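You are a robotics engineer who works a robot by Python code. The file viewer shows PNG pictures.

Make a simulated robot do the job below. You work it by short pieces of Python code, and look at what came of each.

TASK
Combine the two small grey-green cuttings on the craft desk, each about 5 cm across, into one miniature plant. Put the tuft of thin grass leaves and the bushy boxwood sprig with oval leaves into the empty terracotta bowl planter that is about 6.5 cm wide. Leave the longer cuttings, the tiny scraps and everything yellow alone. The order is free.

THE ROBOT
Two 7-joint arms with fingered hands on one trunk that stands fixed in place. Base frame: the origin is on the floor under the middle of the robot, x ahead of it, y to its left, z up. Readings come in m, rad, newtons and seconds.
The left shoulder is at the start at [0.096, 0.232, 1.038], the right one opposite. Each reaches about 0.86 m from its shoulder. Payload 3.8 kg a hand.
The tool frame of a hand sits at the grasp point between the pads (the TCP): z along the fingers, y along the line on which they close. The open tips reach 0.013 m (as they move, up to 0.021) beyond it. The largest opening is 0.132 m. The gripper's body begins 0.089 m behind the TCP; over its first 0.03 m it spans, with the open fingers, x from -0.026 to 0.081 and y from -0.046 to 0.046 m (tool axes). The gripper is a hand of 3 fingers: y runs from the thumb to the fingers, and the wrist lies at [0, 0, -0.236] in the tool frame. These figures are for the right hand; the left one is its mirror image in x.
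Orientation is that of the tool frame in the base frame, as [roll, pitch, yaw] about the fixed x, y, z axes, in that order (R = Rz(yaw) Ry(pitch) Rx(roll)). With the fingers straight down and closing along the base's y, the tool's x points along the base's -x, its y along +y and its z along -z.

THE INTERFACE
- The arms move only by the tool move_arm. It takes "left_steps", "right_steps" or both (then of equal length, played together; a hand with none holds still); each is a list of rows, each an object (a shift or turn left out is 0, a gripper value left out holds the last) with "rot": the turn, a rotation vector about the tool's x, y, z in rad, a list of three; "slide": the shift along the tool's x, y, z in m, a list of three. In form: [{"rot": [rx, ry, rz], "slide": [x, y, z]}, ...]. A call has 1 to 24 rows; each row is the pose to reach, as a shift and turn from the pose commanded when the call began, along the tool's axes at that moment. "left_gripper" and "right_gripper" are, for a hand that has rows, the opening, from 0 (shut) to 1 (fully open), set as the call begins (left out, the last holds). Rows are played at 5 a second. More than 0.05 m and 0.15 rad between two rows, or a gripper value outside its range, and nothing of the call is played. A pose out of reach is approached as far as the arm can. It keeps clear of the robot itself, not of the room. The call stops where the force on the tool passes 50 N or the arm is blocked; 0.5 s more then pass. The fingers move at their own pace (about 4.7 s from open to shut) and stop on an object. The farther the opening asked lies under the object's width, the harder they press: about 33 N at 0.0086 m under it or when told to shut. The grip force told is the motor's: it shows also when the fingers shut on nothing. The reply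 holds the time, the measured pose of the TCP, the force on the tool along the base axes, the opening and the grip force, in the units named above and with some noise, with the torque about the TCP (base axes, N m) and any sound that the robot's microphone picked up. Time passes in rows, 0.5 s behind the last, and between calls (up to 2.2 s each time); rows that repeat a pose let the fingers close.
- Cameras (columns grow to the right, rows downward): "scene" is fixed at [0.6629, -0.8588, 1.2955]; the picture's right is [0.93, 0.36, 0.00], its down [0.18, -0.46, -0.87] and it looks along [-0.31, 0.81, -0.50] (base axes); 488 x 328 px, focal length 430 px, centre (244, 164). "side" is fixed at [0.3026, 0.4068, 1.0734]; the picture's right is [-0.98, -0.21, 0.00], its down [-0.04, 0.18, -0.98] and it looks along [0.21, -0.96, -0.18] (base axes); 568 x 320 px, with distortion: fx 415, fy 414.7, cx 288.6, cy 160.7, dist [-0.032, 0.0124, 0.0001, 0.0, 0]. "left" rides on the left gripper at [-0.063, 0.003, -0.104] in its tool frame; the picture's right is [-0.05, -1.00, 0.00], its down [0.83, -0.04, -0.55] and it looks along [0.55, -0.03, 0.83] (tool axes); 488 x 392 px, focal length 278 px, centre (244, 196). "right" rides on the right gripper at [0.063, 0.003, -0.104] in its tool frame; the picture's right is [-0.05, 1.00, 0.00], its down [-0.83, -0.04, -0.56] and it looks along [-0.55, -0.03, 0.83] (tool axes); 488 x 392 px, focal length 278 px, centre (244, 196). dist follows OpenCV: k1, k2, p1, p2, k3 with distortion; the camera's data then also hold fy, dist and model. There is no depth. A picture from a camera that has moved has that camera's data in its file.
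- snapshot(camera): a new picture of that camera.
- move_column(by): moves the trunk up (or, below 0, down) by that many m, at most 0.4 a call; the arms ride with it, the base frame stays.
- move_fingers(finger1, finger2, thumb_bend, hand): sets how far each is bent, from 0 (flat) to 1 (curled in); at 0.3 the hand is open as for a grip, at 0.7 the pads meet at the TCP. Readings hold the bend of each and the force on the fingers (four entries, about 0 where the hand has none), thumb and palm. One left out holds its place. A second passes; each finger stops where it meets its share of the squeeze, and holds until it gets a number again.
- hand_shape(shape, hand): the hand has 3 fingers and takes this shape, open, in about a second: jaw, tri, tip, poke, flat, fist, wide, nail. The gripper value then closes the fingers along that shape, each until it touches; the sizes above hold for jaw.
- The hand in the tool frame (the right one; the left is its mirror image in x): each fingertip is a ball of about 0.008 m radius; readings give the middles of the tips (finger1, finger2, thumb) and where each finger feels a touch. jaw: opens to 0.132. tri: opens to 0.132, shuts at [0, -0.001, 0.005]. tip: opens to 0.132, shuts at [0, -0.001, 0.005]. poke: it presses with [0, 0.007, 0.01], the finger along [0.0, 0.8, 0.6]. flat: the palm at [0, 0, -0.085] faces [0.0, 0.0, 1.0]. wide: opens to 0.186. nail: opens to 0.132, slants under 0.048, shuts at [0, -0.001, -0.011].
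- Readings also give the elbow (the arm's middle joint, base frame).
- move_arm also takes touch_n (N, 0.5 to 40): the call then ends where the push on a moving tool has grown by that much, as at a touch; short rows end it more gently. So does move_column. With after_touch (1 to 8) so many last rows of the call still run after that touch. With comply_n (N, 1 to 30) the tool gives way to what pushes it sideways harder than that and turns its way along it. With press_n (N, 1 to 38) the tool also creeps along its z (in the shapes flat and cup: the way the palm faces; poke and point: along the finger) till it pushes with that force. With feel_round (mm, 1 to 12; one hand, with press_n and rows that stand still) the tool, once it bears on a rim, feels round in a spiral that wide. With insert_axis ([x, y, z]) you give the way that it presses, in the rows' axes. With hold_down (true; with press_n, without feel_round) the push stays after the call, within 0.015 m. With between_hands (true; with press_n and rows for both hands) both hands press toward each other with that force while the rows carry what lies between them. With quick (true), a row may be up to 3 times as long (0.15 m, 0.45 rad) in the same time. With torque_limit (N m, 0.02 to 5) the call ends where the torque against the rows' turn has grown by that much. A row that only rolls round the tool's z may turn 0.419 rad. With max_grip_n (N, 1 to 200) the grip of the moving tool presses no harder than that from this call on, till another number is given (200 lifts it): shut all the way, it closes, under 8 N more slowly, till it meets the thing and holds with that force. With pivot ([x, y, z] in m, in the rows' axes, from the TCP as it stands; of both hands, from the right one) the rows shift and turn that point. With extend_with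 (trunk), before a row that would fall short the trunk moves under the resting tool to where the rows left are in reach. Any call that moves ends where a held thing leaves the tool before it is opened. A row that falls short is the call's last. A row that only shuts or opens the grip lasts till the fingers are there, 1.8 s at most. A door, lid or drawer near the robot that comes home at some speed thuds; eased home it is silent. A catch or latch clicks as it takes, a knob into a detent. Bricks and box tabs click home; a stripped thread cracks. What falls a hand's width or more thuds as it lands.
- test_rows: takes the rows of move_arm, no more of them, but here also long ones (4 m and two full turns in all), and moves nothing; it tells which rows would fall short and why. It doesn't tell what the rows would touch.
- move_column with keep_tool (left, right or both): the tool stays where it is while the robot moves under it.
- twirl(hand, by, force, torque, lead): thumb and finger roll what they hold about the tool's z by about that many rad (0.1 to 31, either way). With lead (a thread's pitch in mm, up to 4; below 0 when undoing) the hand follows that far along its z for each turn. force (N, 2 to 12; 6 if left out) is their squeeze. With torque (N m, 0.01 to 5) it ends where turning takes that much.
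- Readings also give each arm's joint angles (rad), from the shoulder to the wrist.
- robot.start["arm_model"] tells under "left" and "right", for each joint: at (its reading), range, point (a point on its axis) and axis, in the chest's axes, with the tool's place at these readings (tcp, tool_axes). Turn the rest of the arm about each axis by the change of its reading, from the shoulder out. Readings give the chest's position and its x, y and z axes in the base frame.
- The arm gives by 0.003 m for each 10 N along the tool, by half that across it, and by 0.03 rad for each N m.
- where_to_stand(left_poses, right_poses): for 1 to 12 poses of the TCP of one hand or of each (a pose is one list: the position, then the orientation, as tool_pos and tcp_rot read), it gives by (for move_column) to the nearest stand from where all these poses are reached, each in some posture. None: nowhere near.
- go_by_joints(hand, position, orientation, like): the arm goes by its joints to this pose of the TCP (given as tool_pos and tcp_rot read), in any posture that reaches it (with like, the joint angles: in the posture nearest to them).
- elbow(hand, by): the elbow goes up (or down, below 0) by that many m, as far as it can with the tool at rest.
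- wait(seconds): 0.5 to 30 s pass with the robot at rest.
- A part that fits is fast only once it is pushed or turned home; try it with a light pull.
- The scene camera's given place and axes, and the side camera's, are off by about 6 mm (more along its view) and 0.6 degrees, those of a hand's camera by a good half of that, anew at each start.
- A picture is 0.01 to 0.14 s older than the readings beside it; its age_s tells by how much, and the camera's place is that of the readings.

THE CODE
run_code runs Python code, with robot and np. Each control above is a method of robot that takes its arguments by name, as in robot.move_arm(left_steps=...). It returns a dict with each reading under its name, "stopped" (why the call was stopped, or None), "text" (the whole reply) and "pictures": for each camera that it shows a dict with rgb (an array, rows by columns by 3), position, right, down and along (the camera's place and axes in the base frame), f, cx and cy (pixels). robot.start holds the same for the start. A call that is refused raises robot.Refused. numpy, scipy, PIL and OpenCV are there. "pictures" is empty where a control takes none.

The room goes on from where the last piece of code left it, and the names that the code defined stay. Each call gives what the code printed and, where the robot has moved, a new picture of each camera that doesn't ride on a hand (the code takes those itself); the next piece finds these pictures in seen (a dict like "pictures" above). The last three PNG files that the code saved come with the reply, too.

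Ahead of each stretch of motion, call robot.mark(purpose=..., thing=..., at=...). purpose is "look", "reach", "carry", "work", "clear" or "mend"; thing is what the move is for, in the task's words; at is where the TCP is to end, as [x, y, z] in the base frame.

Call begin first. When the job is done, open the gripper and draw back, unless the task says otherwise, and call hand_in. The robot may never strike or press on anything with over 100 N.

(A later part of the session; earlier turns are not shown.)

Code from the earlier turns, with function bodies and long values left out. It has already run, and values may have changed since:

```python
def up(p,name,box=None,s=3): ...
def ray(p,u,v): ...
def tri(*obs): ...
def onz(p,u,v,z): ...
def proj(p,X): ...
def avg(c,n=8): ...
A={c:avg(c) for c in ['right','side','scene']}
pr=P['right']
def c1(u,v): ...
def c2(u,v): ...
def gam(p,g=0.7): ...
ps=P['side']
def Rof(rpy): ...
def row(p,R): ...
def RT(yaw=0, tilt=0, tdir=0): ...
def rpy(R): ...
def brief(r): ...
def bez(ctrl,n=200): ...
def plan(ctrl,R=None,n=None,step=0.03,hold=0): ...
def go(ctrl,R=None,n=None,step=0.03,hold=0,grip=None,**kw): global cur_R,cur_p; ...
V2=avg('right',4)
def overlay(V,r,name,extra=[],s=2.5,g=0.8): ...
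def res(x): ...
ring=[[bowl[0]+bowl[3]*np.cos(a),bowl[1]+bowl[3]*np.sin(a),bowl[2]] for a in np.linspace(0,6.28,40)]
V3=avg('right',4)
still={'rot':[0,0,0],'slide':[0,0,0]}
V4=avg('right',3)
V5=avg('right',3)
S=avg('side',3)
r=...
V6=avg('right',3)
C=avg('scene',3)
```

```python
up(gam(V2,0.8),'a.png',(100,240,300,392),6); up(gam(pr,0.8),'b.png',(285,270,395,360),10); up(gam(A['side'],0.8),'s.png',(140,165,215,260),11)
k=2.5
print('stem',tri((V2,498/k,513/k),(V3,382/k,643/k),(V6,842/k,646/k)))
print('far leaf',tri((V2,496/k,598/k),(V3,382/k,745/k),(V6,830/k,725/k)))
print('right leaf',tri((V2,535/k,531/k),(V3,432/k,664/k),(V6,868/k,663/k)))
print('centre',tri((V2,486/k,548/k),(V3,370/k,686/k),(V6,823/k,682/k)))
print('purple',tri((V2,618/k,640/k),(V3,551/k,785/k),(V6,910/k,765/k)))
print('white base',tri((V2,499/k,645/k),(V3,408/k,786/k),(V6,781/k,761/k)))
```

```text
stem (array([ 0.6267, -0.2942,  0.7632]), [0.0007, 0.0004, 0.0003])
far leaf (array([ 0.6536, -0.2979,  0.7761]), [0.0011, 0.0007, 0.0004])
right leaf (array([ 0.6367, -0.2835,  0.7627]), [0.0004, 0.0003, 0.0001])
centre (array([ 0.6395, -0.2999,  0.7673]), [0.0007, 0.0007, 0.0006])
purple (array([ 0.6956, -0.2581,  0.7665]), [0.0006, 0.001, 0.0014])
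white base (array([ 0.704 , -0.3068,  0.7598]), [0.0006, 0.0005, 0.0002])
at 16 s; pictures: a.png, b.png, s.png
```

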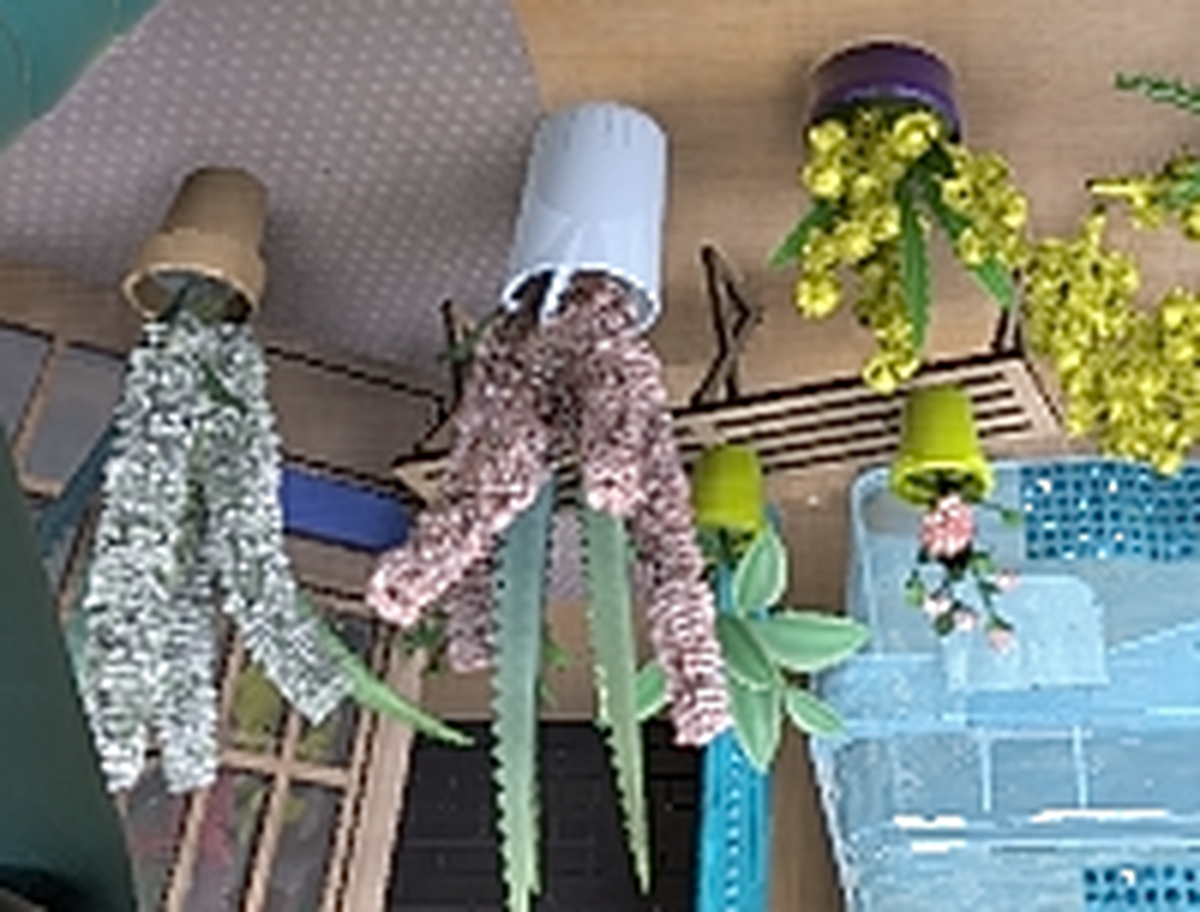

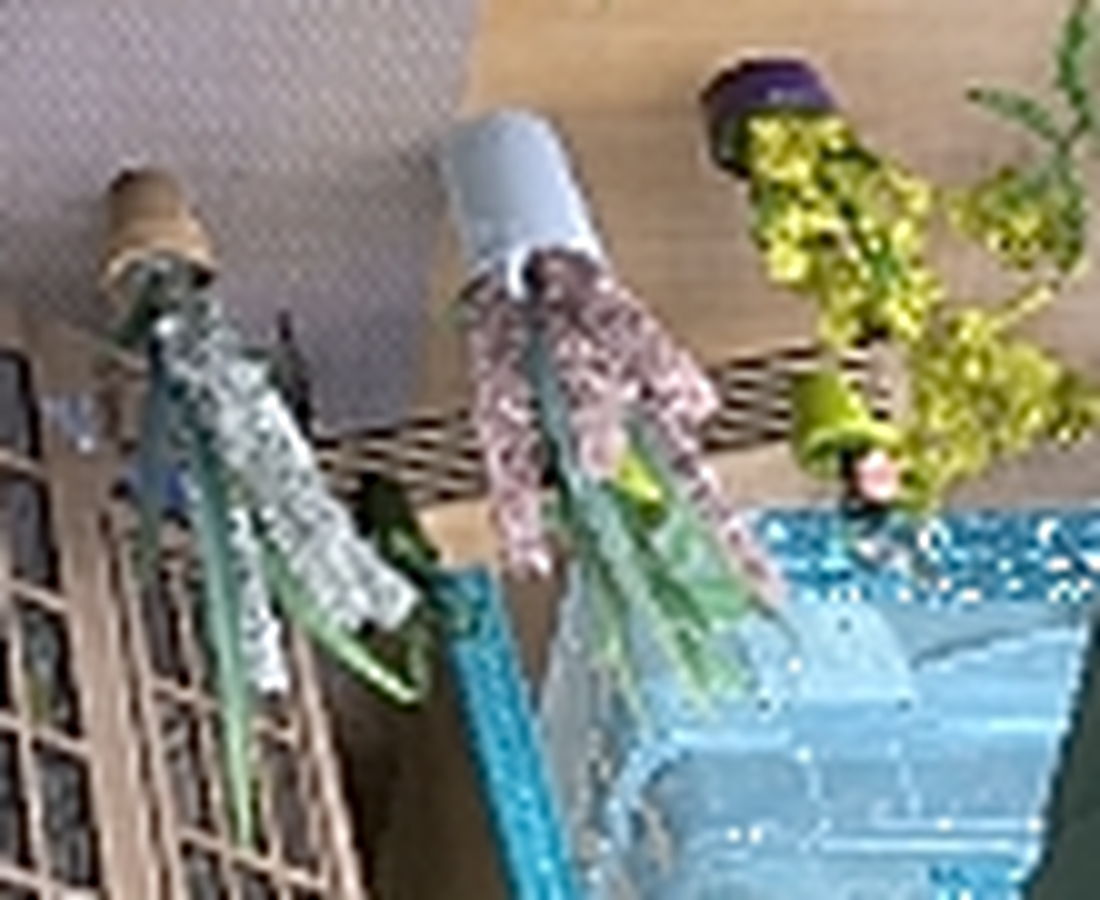

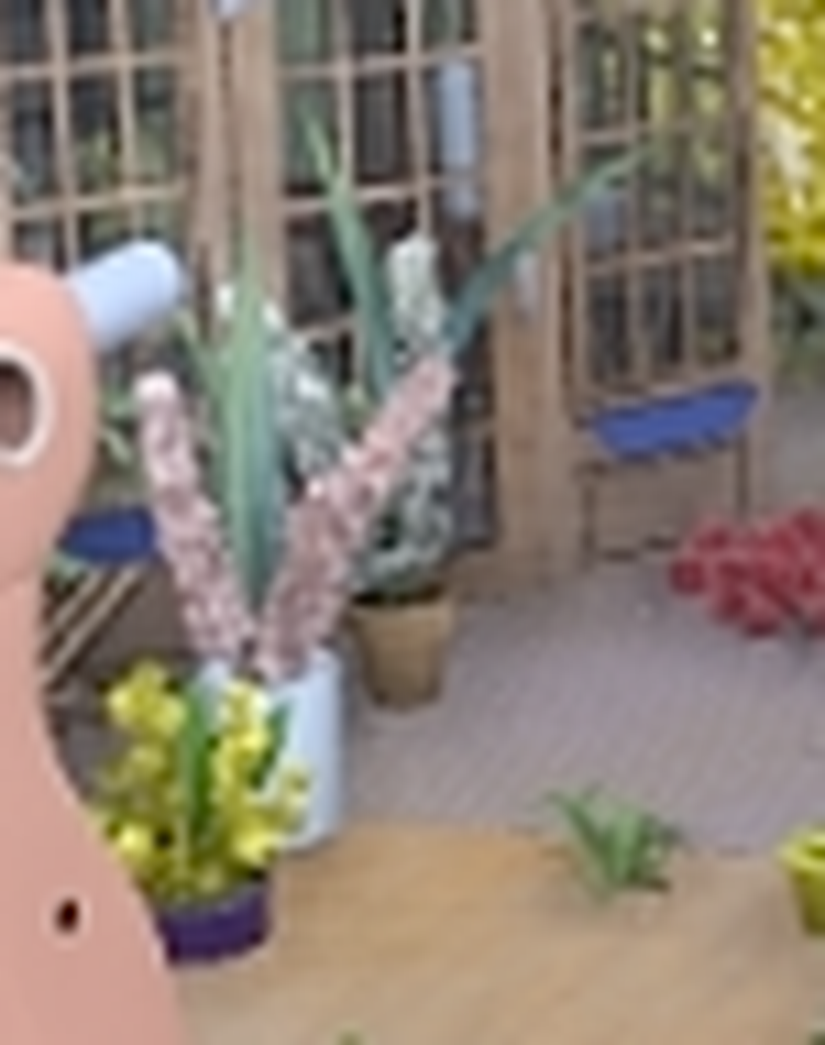

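```python
a=lambda u,v:(V2,100+u/6,240+v/6); b=lambda u,v:(pr,285+u/10,270+v/10); s=lambda u,v:(ps,140+u/11,165+v/11)
print('pink1',tri(a(392,600),b(595,460),s(435,370)))
print('pink2',tri(a(612,495),b(700,405),s(320,490)))
print('pink3',tri(a(700,730),b(770,600),s(155,385)))
print('leaf',tri(a(645,895),s(245,235)))
print('long leaf',tri(b(245,845),s(645,150)))
print('yellow',tri(a(822,175),s(295,790)),tri(a(815,295),s(245,700)))
for tilt in (8,10,12):
    rows,_=plan([[0.52,-0.36,0.85],[0.60,-0.305,0.85],[0.627,-0.30,0.815]],RT(0,tilt),n=10)
    print(robot.test_rows(right_steps=rows+[row([0.64,-0.30,0.775],RT(0,tilt))])['text'])
```

```text
pink1 (array([ 0.6773, -0.3173,  0.8508]), [0.0013, 0.0008, 0.002])
pink2 (array([ 0.6877, -0.2937,  0.8347]), [0.0017, 0.0012, 0.0023])
pink3 (array([ 0.7131, -0.2841,  0.8546]), [0.0017, 0.0011, 0.0023])
leaf (array([ 0.6974, -0.2884,  0.8792]), [0.004, 0.004])
long leaf (array([ 0.6741, -0.3842,  0.8928]), [0.0162, 0.0162])
yellow (array([ 0.682 , -0.2672,  0.7906]), [0.001, 0.001]) (array([ 0.6912, -0.2688,  0.8051]), [0.0014, 0.0014])
every row is in reach
right fingertips at the last pose, as now bent (base frame): [[0.63, -0.274, 0.769], [0.654, -0.274, 0.772], [0.642, -0.327, 0.771]]
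every row is in reach
right fingertips at the last pose, as now bent (base frame): [[0.63, -0.274, 0.768], [0.654, -0.274, 0.773], [0.642, -0.327, 0.771]]
every row is in reach
right fingertips at the last pose, as now bent (base frame): [[0.63, -0.274, 0.768], [0.654, -0.274, 0.773], [0.642, -0.327, 0.771]]
at 16 s; pictures: scene, side
```

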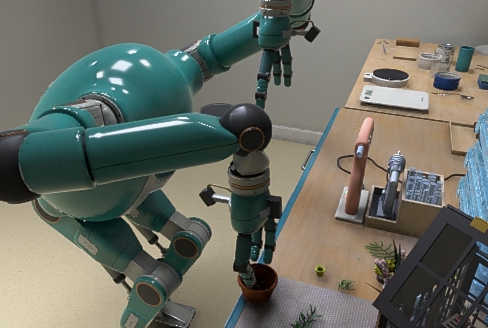

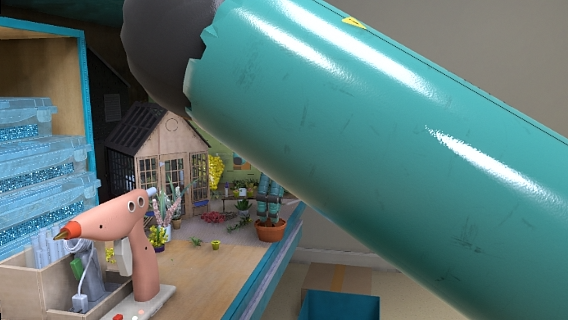

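```python
robot.mark(purpose="reach",thing="tuft of thin grass leaves",at=[0.630,-0.30,0.808])
r=go([[0.515,-0.362,0.845],[0.615,-0.302,0.85],[0.630,-0.30,0.808]],RT(0,8),n=12,grip=0.37)
V7=avg('right',4); overlay(V7,r,'r.png',[[0.64,-0.30,0.768]])
S=avg('side',3); up(gam(S),'s.png',(140,155,260,275),8)
up(gam(V7,0.7),'a.png',(195,110,305,220),8)
```

```text
stopped None
  time_s 18.4
  right_tool_pos [0.6312, -0.2983, 0.8087]
  right_tcp_rot [3.138, 0.139, 3.138]
  right_force [0.2, 0.3, -0.4]
  right_width 0.0484
  right_finger_force 0.1
  right_finger forces [0.0, 0.1, 0.0, 0.0, 0.1, 0.1]
  right_fingertips [[0.013, 0.0316, 0.0049], [-0.0119, 0.0325, 0.0052], [0.0001, -0.0336, 0.0037]]
  right_joint angles [-0.787, 2.512, 1.618, 1.257, -1.393, 1.525, 2.112]
  right_elbow [0.3289, -0.4255, 1.0147]
  > right joints allow a turn about the tool's z of: [0.873, -5.061]
at 18 s; pictures: scene, side, r.png, s.png, a.png
```

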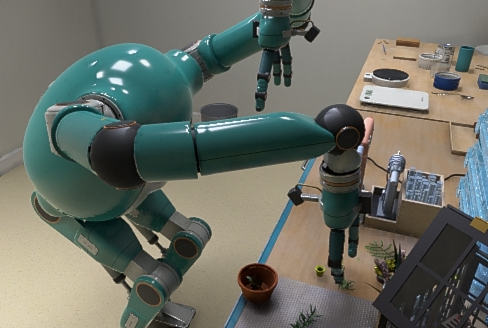

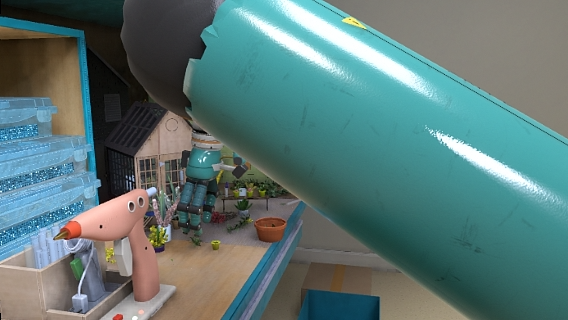

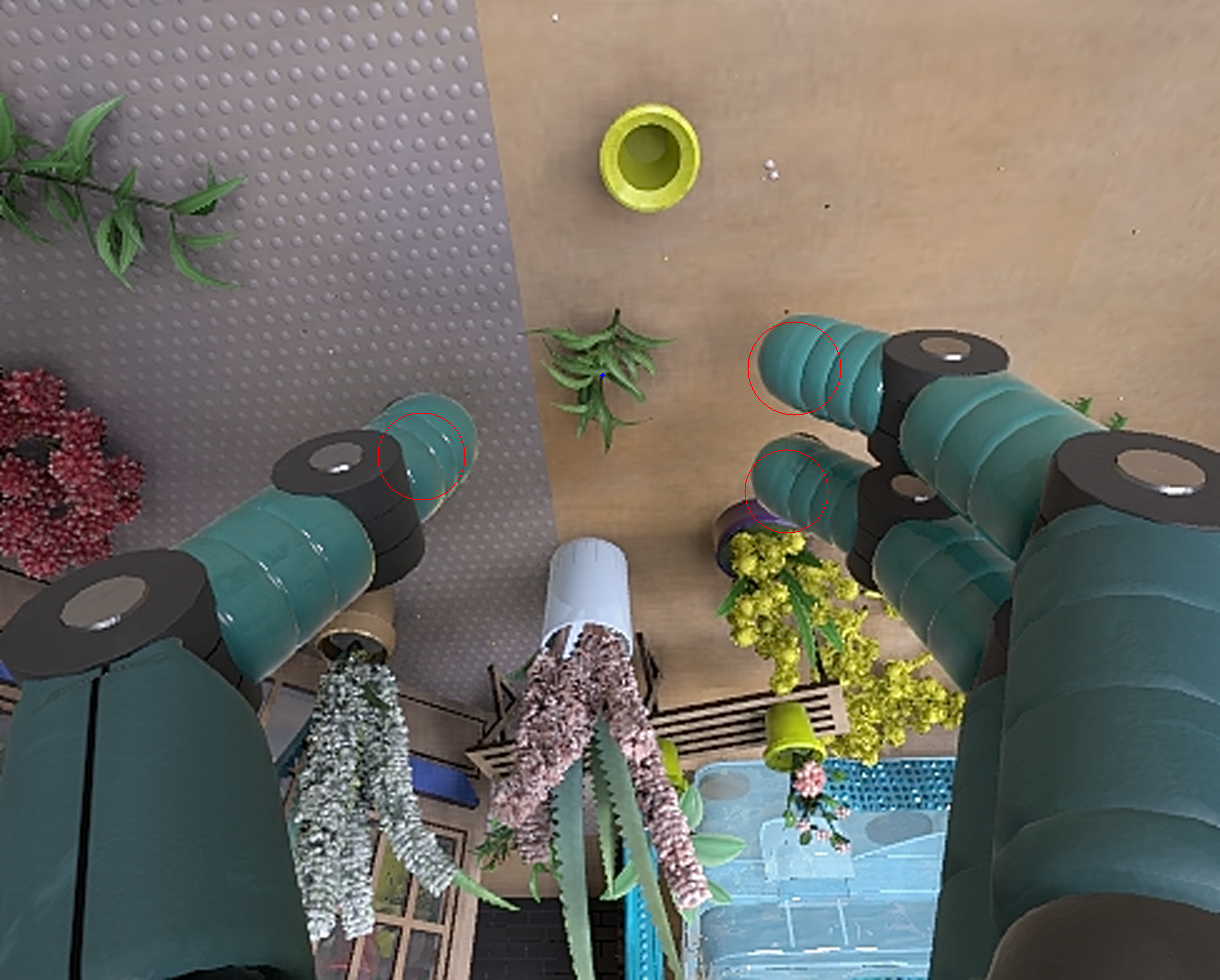

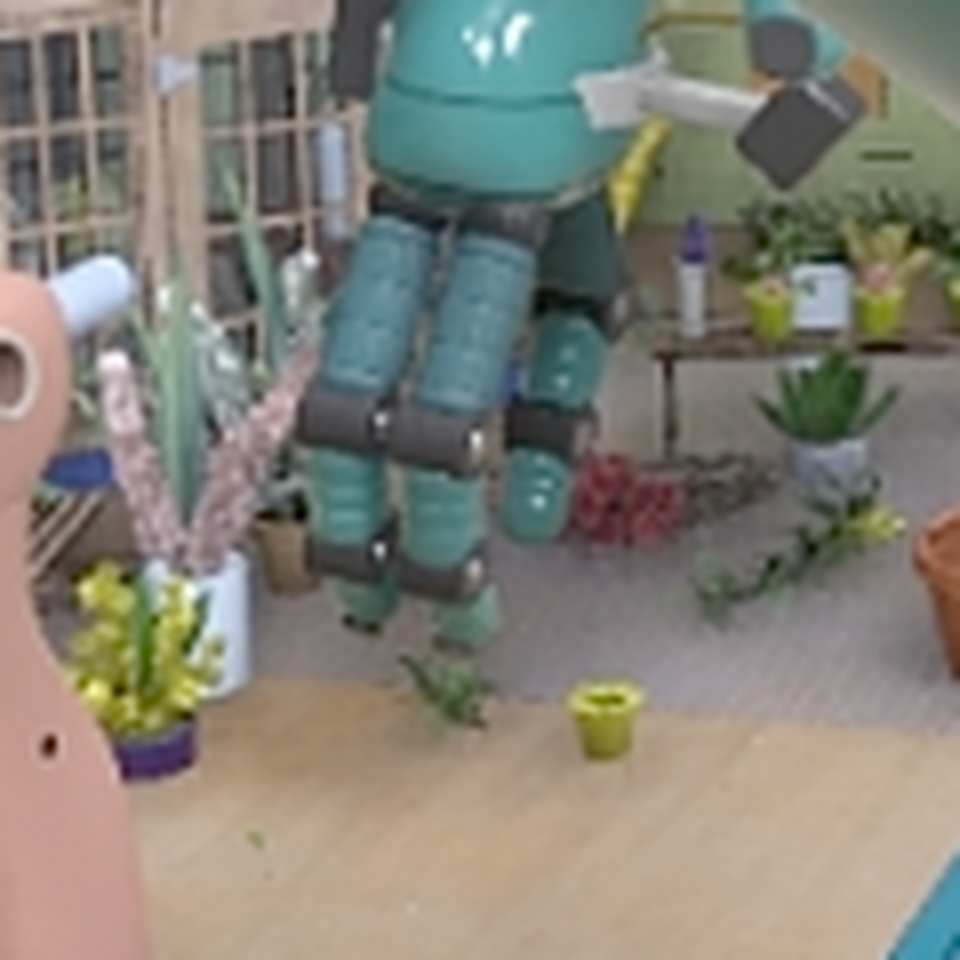

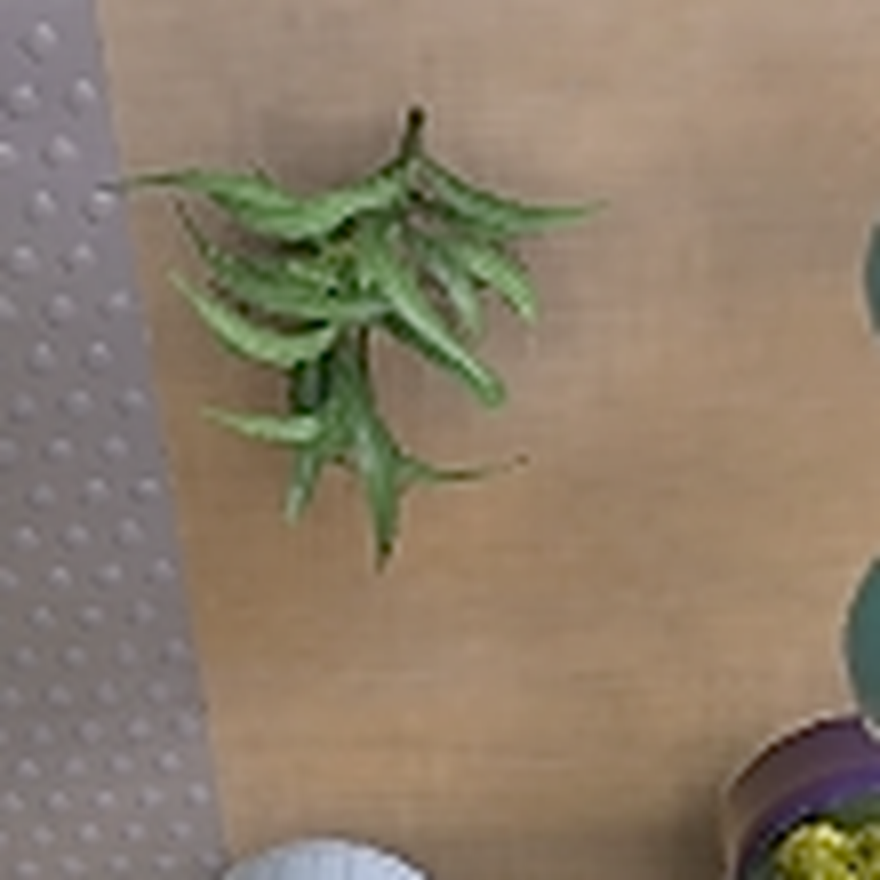

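```python
print('stem',tri((V7,617/k,310/k),(V3,382/k,643/k),(V6,842/k,646/k)))
print('far leaf',tri((V7,607/k,453/k),(V3,382/k,745/k),(V6,830/k,725/k)))
print('right leaf',tri((V7,677/k,339/k),(V3,432/k,664/k),(V6,868/k,663/k)))
print('desk speck',tri((V7,827/k,206/k),(V3,538/k,582/k)),tri((V7,770/k,170/k),(V3,482/k,563/k)))
robot.mark(purpose="reach",thing="tuft of thin grass leaves",at=[0.639,-0.301,0.776])
r=go([[0.637,-0.301,0.795],[0.639,-0.301,0.776]],RT(0,7),n=6,touch_n=4)
V8=avg('right',4); overlay(V8,r,'r.png',[[0.64,-0.30,0.768]])
S=avg('side',3); up(gam(S),'s.png',(140,155,260,275),8)
```

```text
stem (array([ 0.6269, -0.2946,  0.7628]), [0.0014, 0.0007, 0.0007])
far leaf (array([ 0.6553, -0.2984,  0.7751]), [0.0018, 0.0007, 0.0015])
right leaf (array([ 0.6353, -0.2831,  0.7633]), [0.0008, 0.0005, 0.0008])
desk speck (array([ 0.6083, -0.2523,  0.761 ]), [0.0008, 0.0008]) (array([ 0.6006, -0.2645,  0.7616]), [0.0009, 0.0009])
stopped None
  time_s 20.2
  right_tool_pos [0.6412, -0.3013, 0.7767]
  right_tcp_rot [3.138, 0.122, 3.138]
  right_force [0.1, -0.6, 0.4]
  right_width 0.0484
  right_finger_force 0.1
  right_finger forces [0.1, 0.0, 0.0, 0.0, 0.1, 0.0]
  right_fingertips [[0.013, 0.0316, 0.0049], [-0.0119, 0.0325, 0.0052], [0.0001, -0.0336, 0.0037]]
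  right_joint angles [-0.833, 2.541, 1.583, 1.21, -1.382, 1.47, 2.08]
  right_elbow [0.3356, -0.4206, 1.0004]
  > right joints allow a turn about the tool's z of: [0.873, -5.061]
at 20 s; pictures: scene, side, r.png, s.png
```

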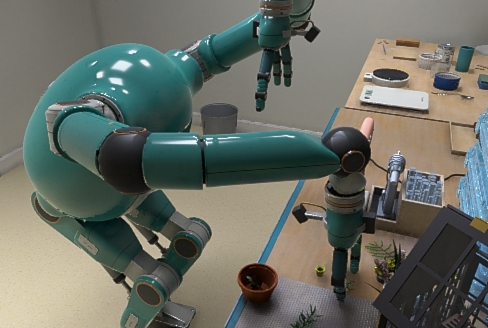

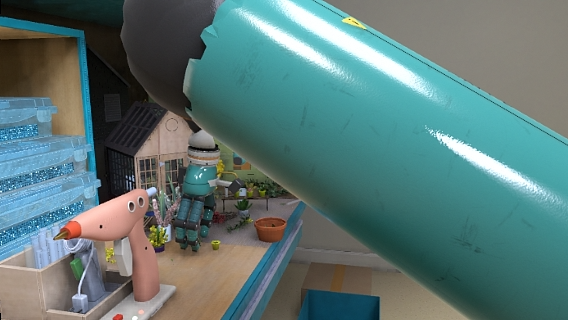

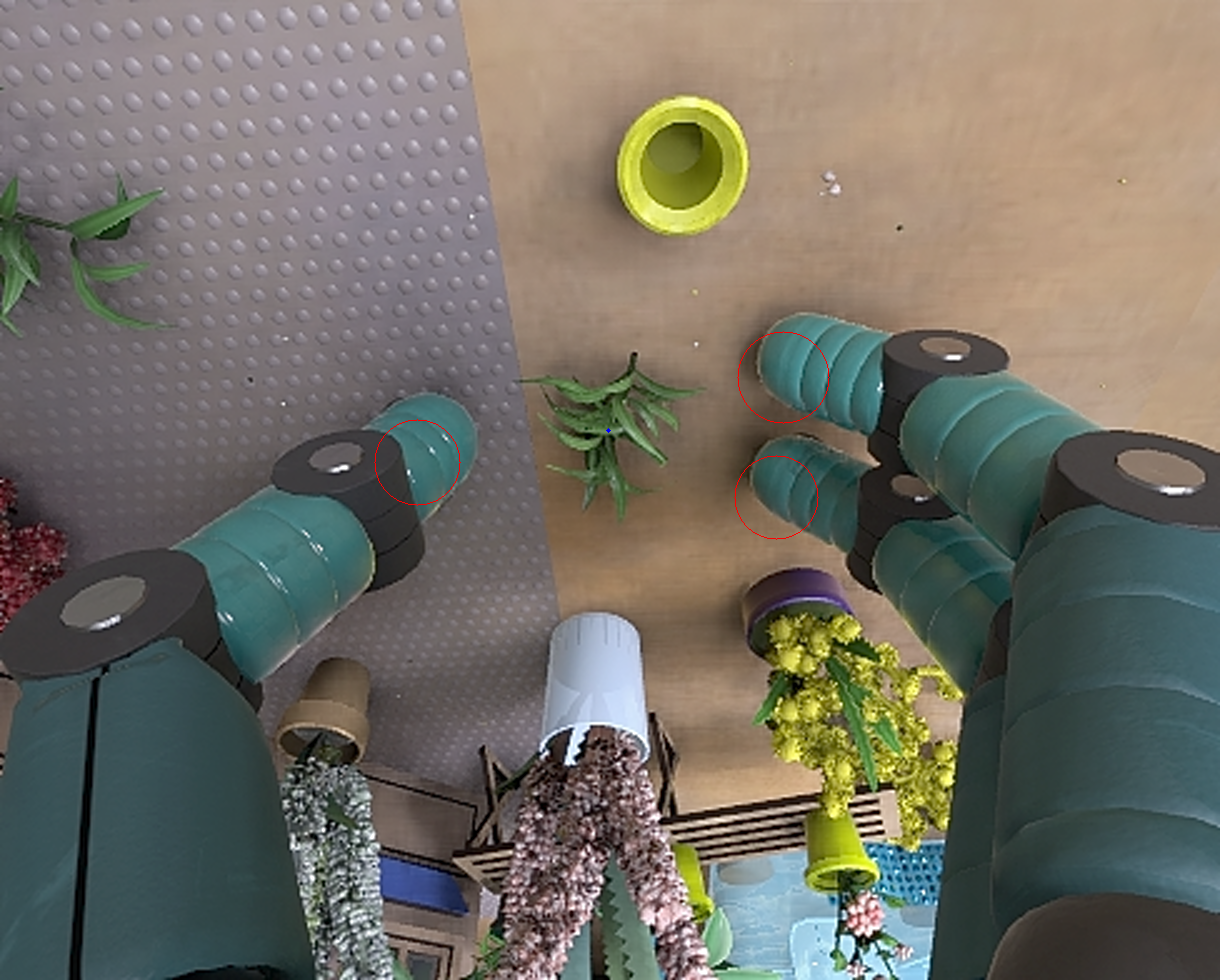

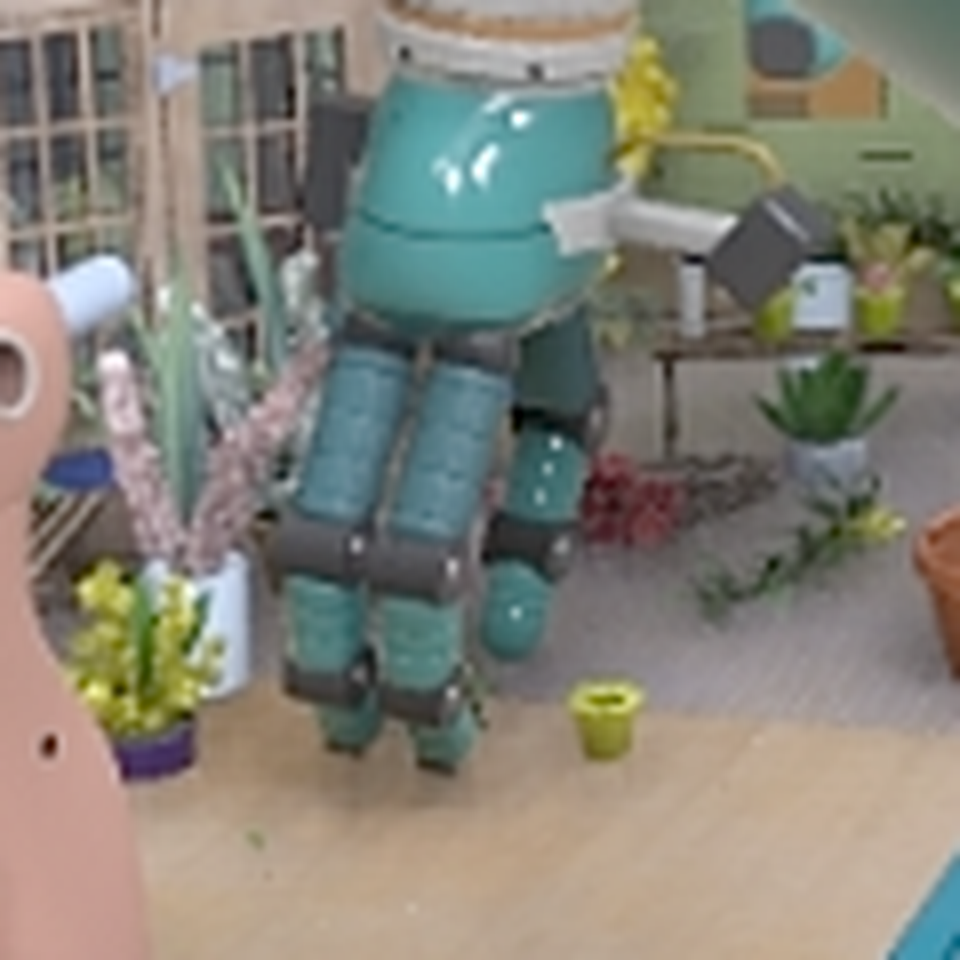

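```python
r=robot.move_arm(right_steps=[still],right_gripper=0.0,max_grip_n=5)
brief(r)
V9=avg('right',3); overlay(V9,r,'r.png')
```

```text
stopped None
  time_s 23.1
  right_tool_pos [0.6385, -0.3017, 0.7773]
  right_tcp_rot [3.138, 0.122, 3.138]
  right_force [0.0, 0.7, 2.5]
  right_width 0.0107
  right_finger_force 5.1
  right_finger forces [1.9, 1.9, 0.1, 0.1, 3.2, 0.0]
  right_fingertips [[0.0125, 0.0074, 0.0054], [-0.0117, 0.0144, 0.0056], [0.0, -0.0134, 0.0037]]
  right_joint angles [-0.831, 2.541, 1.583, 1.21, -1.381, 1.471, 2.08]
  right_elbow [0.3356, -0.4206, 1.0004]
  > right_touch: [[0.0076, 0.0056, 0.0127], [-0.0079, 0.0093, 0.007], [0.0003, -0.0095, 0.0071]]
  > right joints allow a turn about the tool's z of: [0.873, -5.061]
at 23 s; pictures: scene, side, r.png
```

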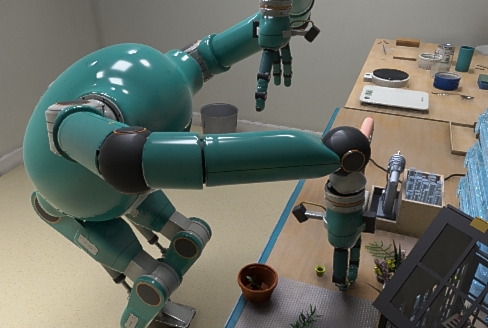

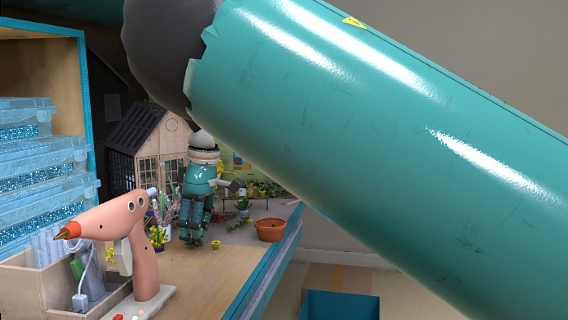

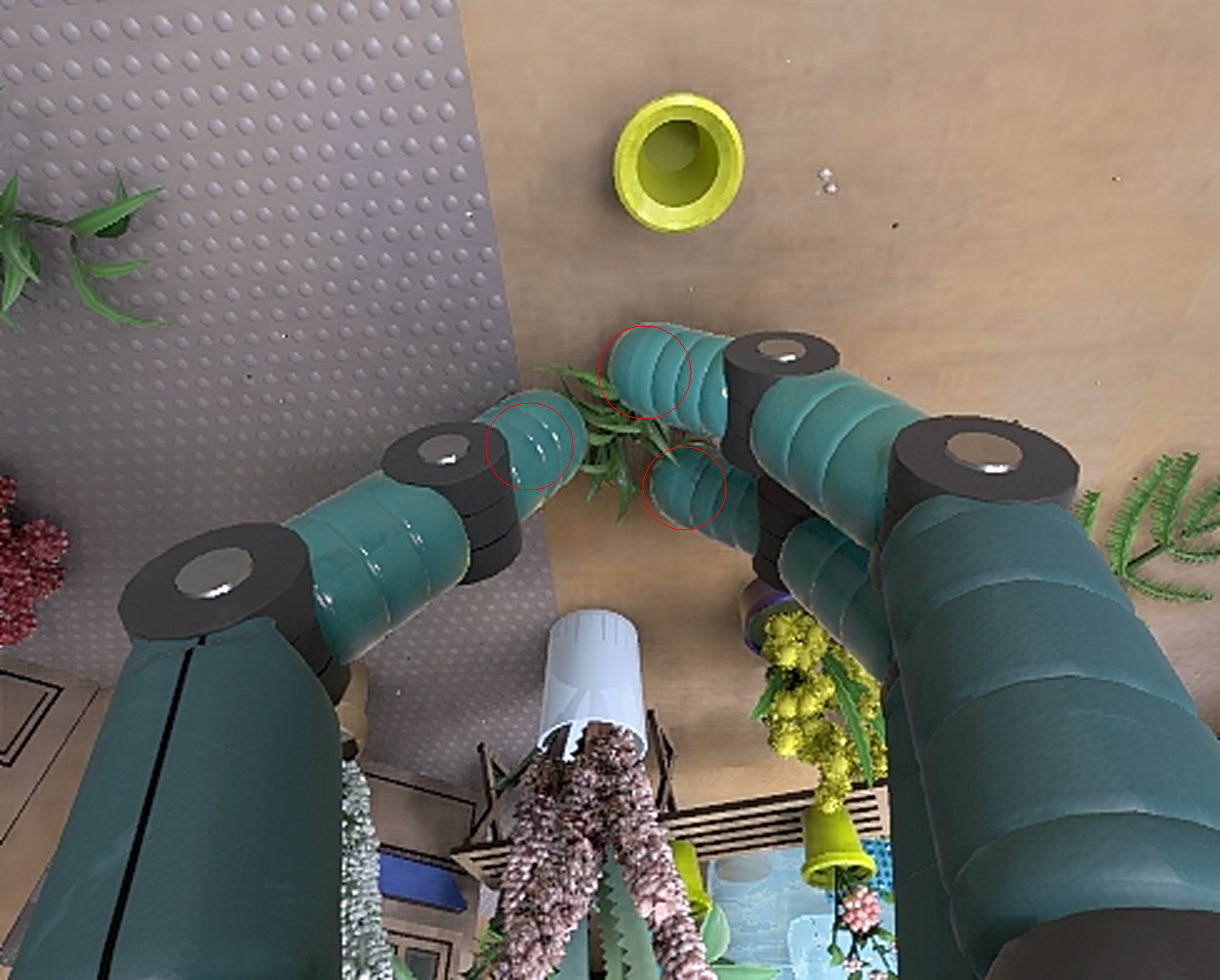

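```python
robot.mark(purpose="carry",thing="tuft of thin grass leaves",at=[0.635,-0.301,0.80])
r=go([[0.635,-0.301,0.80]],n=5)
V10=avg('right',3); overlay(V10,r,'r.png')
S=avg('side',3); up(gam(S),'s.png',(140,155,260,275),8)
```

```text
stopped stopped in row 5 (right hand): the held thing left the tool; the commanded pose is now the measured one
  time_s 24.5
  right_tool_pos [0.6359, -0.301, 0.8007]
  right_tcp_rot [3.138, 0.124, 3.138]
  right_force [0.4, 0.4, 0.5]
  right_width 0.0001
  right_finger_force 0.0
  right_finger forces [0.0, 0.1, 0.0, 0.1, 0.1, 0.1]
  right_fingertips [[0.012, 0.0041, 0.0055], [-0.0121, 0.0085, 0.0052], [-0.0002, -0.009, 0.0046]]
  right_joint angles [-0.81, 2.532, 1.625, 1.211, -1.389, 1.531, 2.086]
  right_elbow [0.3373, -0.4207, 1.0081]
  > right joints allow a turn about the tool's z of: [0.873, -5.061]
  > stopped in row 5 (right hand): the held thing left the tool; the commanded pose is now the measured one
at 24 s; pictures: scene, side, r.png, s.png
```

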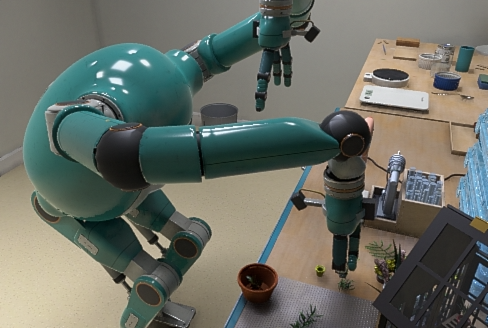

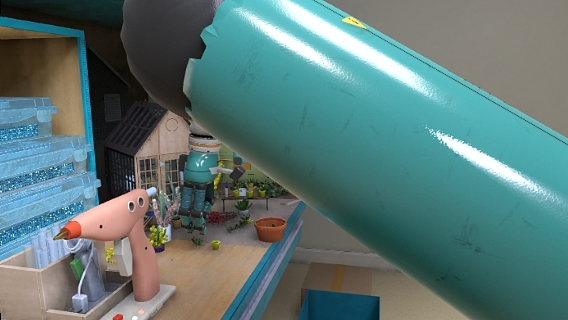

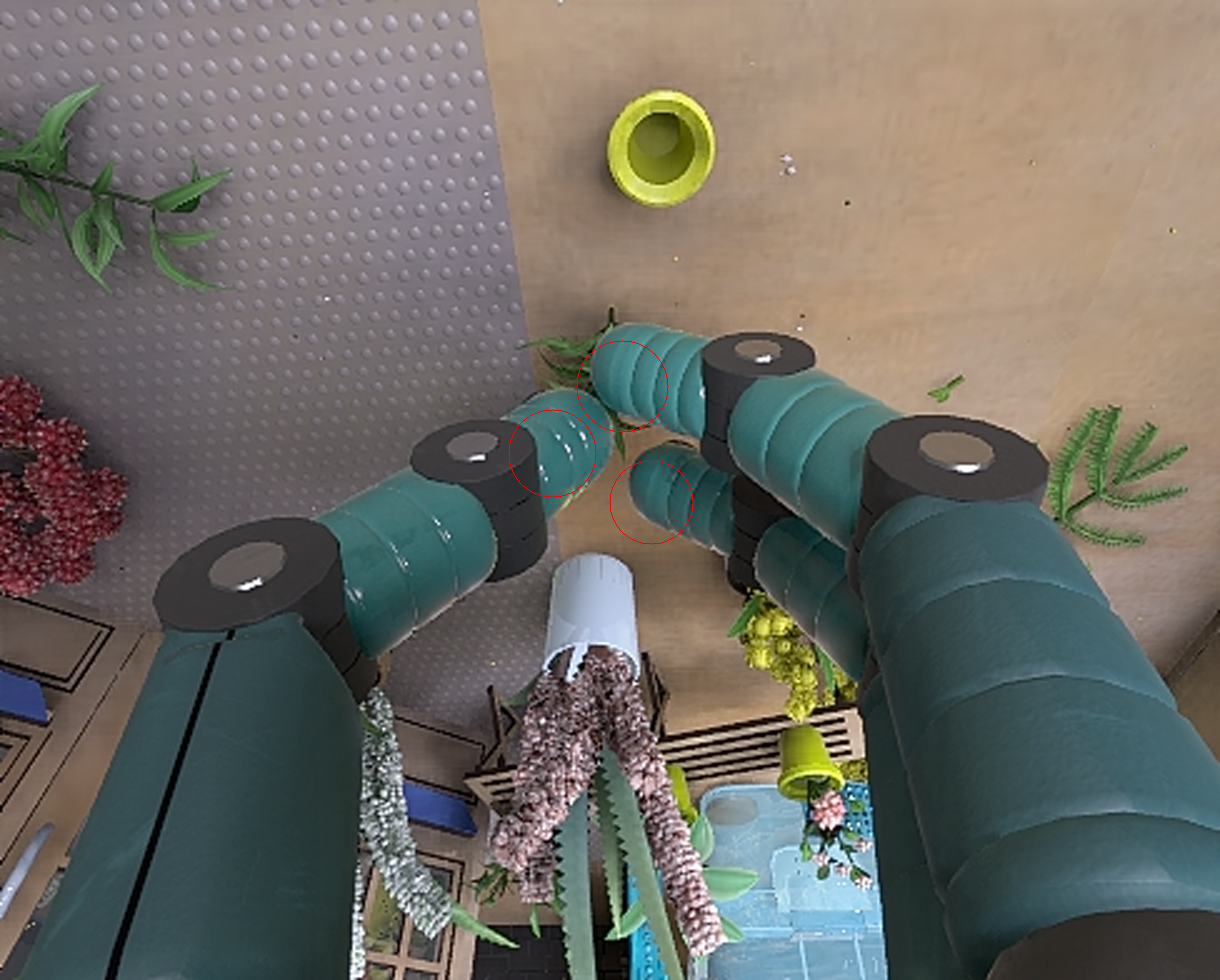

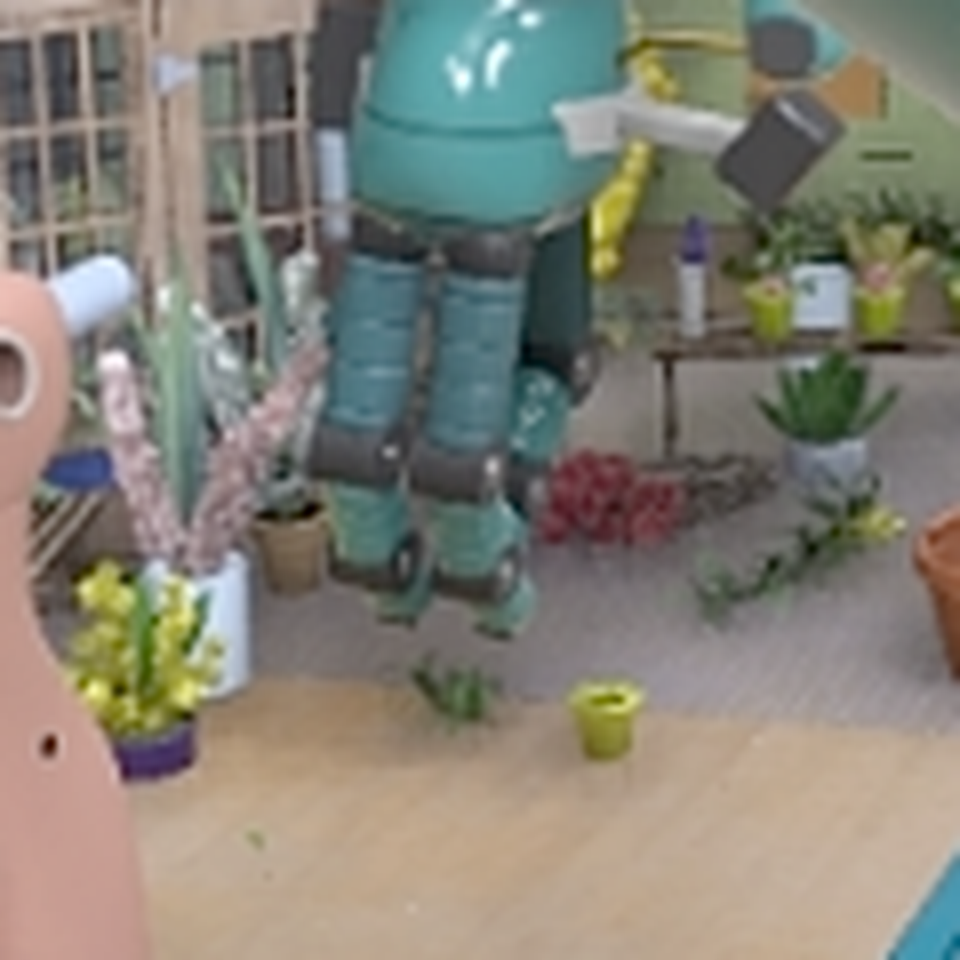

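```python
for tilt in (7,9,11):
    print(tilt,robot.test_rows(right_steps=[row([0.638,-0.30,z],RT(0,tilt)) for z in (0.78,0.77,0.755)])['text'].split('\n')[0])
robot.mark(purpose="mend",thing="tuft of thin grass leaves",at=[0.637,-0.301,0.788])
r=robot.hand_shape(shape='nail',hand='right'); brief(r)
V=avg('right',3); overlay(V,r,'r.png',[[0.64,-0.30,0.768]])
```

```text
7 every row is in reach
9 every row is in reach
11 every row is in reach
stopped None
  time_s 25.4
  right_tool_pos [0.6359, -0.3009, 0.8007]
  right_tcp_rot [3.138, 0.122, 3.138]
  right_force [0.7, 0.1, -0.2]
  right_width 0.1321
  right_finger_force 0.1
  right_finger forces [0.1, 0.0, 0.2, 0.1, 0.1, 0.0]
  right_fingertips [[0.0117, 0.0675, 0.0083], [-0.0116, 0.0663, 0.0084], [0.0002, -0.0712, 0.0055]]
  right_joint angles [-0.81, 2.534, 1.625, 1.211, -1.389, 1.531, 2.086]
  right_elbow [0.3373, -0.4207, 1.0081]
at 25 s; pictures: scene, side, r.png
```

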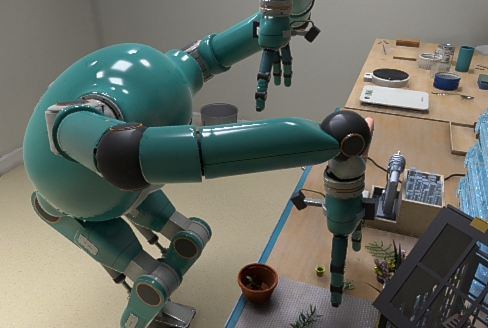

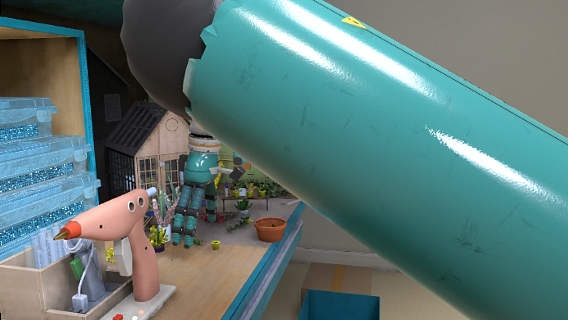

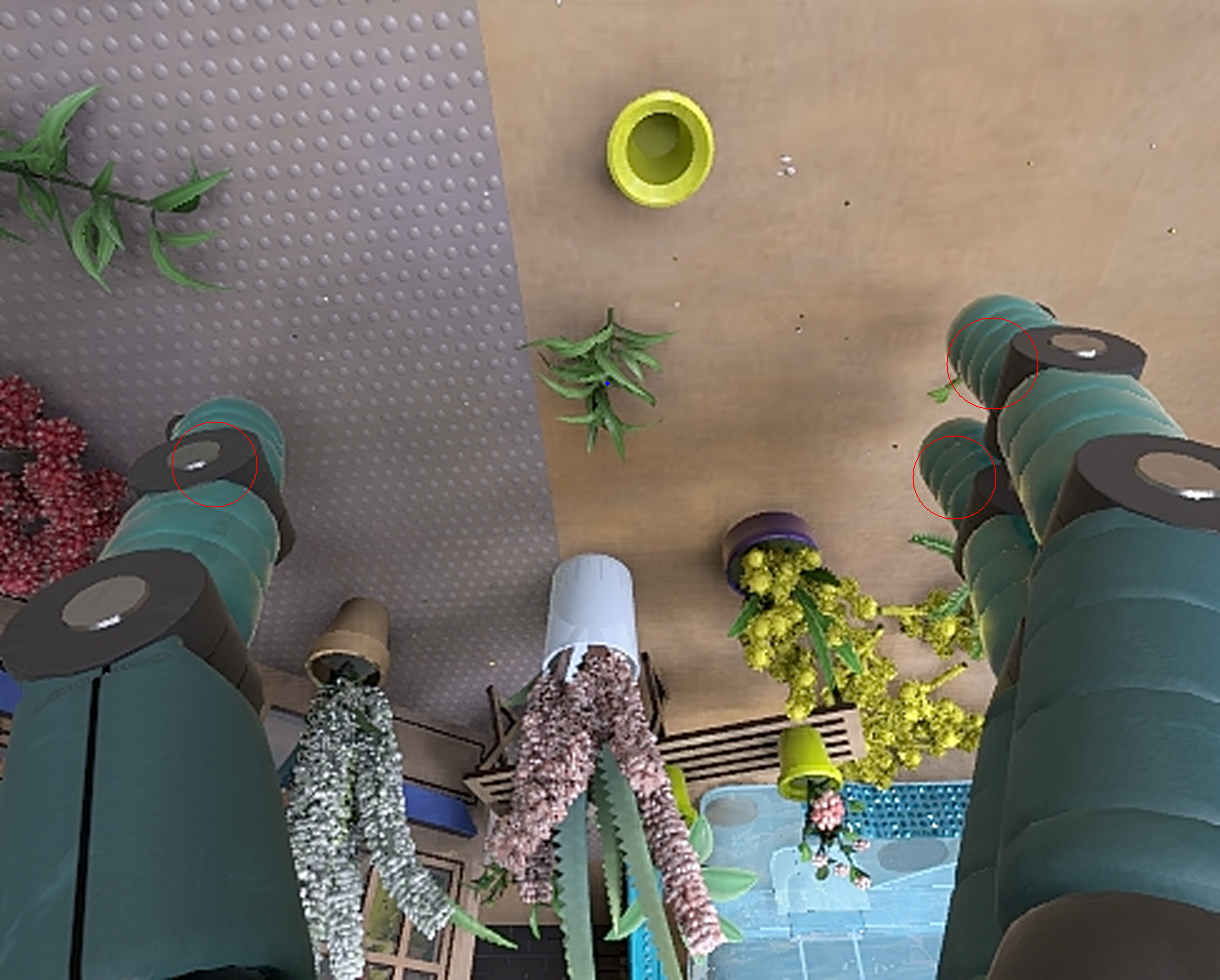

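```python
r=go([[0.638,-0.301,0.786]],RT(0,6),n=15,grip=0.3)
V=avg('right',3); overlay(V,r,'r.png',[[0.64,-0.30,0.768]])
S=avg('side',3); up(gam(S),'s.png',(140,155,260,275),8)
C=avg('scene',3); up(gam(C),'c.png',(300,190,420,320),7)
```

```text
stopped None
  time_s 30.6
  right_tool_pos [0.6386, -0.2992, 0.7855]
  right_tcp_rot [-3.139, 0.103, 3.14]
  right_force [0.3, 0.0, 0.1]
  right_width 0.0397
  right_finger_force 0.1
  right_finger forces [0.1, 0.0, 0.1, 0.0, 0.0, 0.1]
  right_fingertips [[0.0115, 0.0274, -0.0105], [-0.0122, 0.0282, -0.0104], [-0.0002, -0.0284, -0.0131]]
  right_joint angles [-0.826, 2.552, 1.606, 1.19, -1.386, 1.515, 2.075]
  right_elbow [0.339, -0.4179, 1.0024]
  > right joints allow a turn about the tool's z of: [0.873, -5.061]
at 31 s; pictures: scene, side, r.png, s.png, c.png
```

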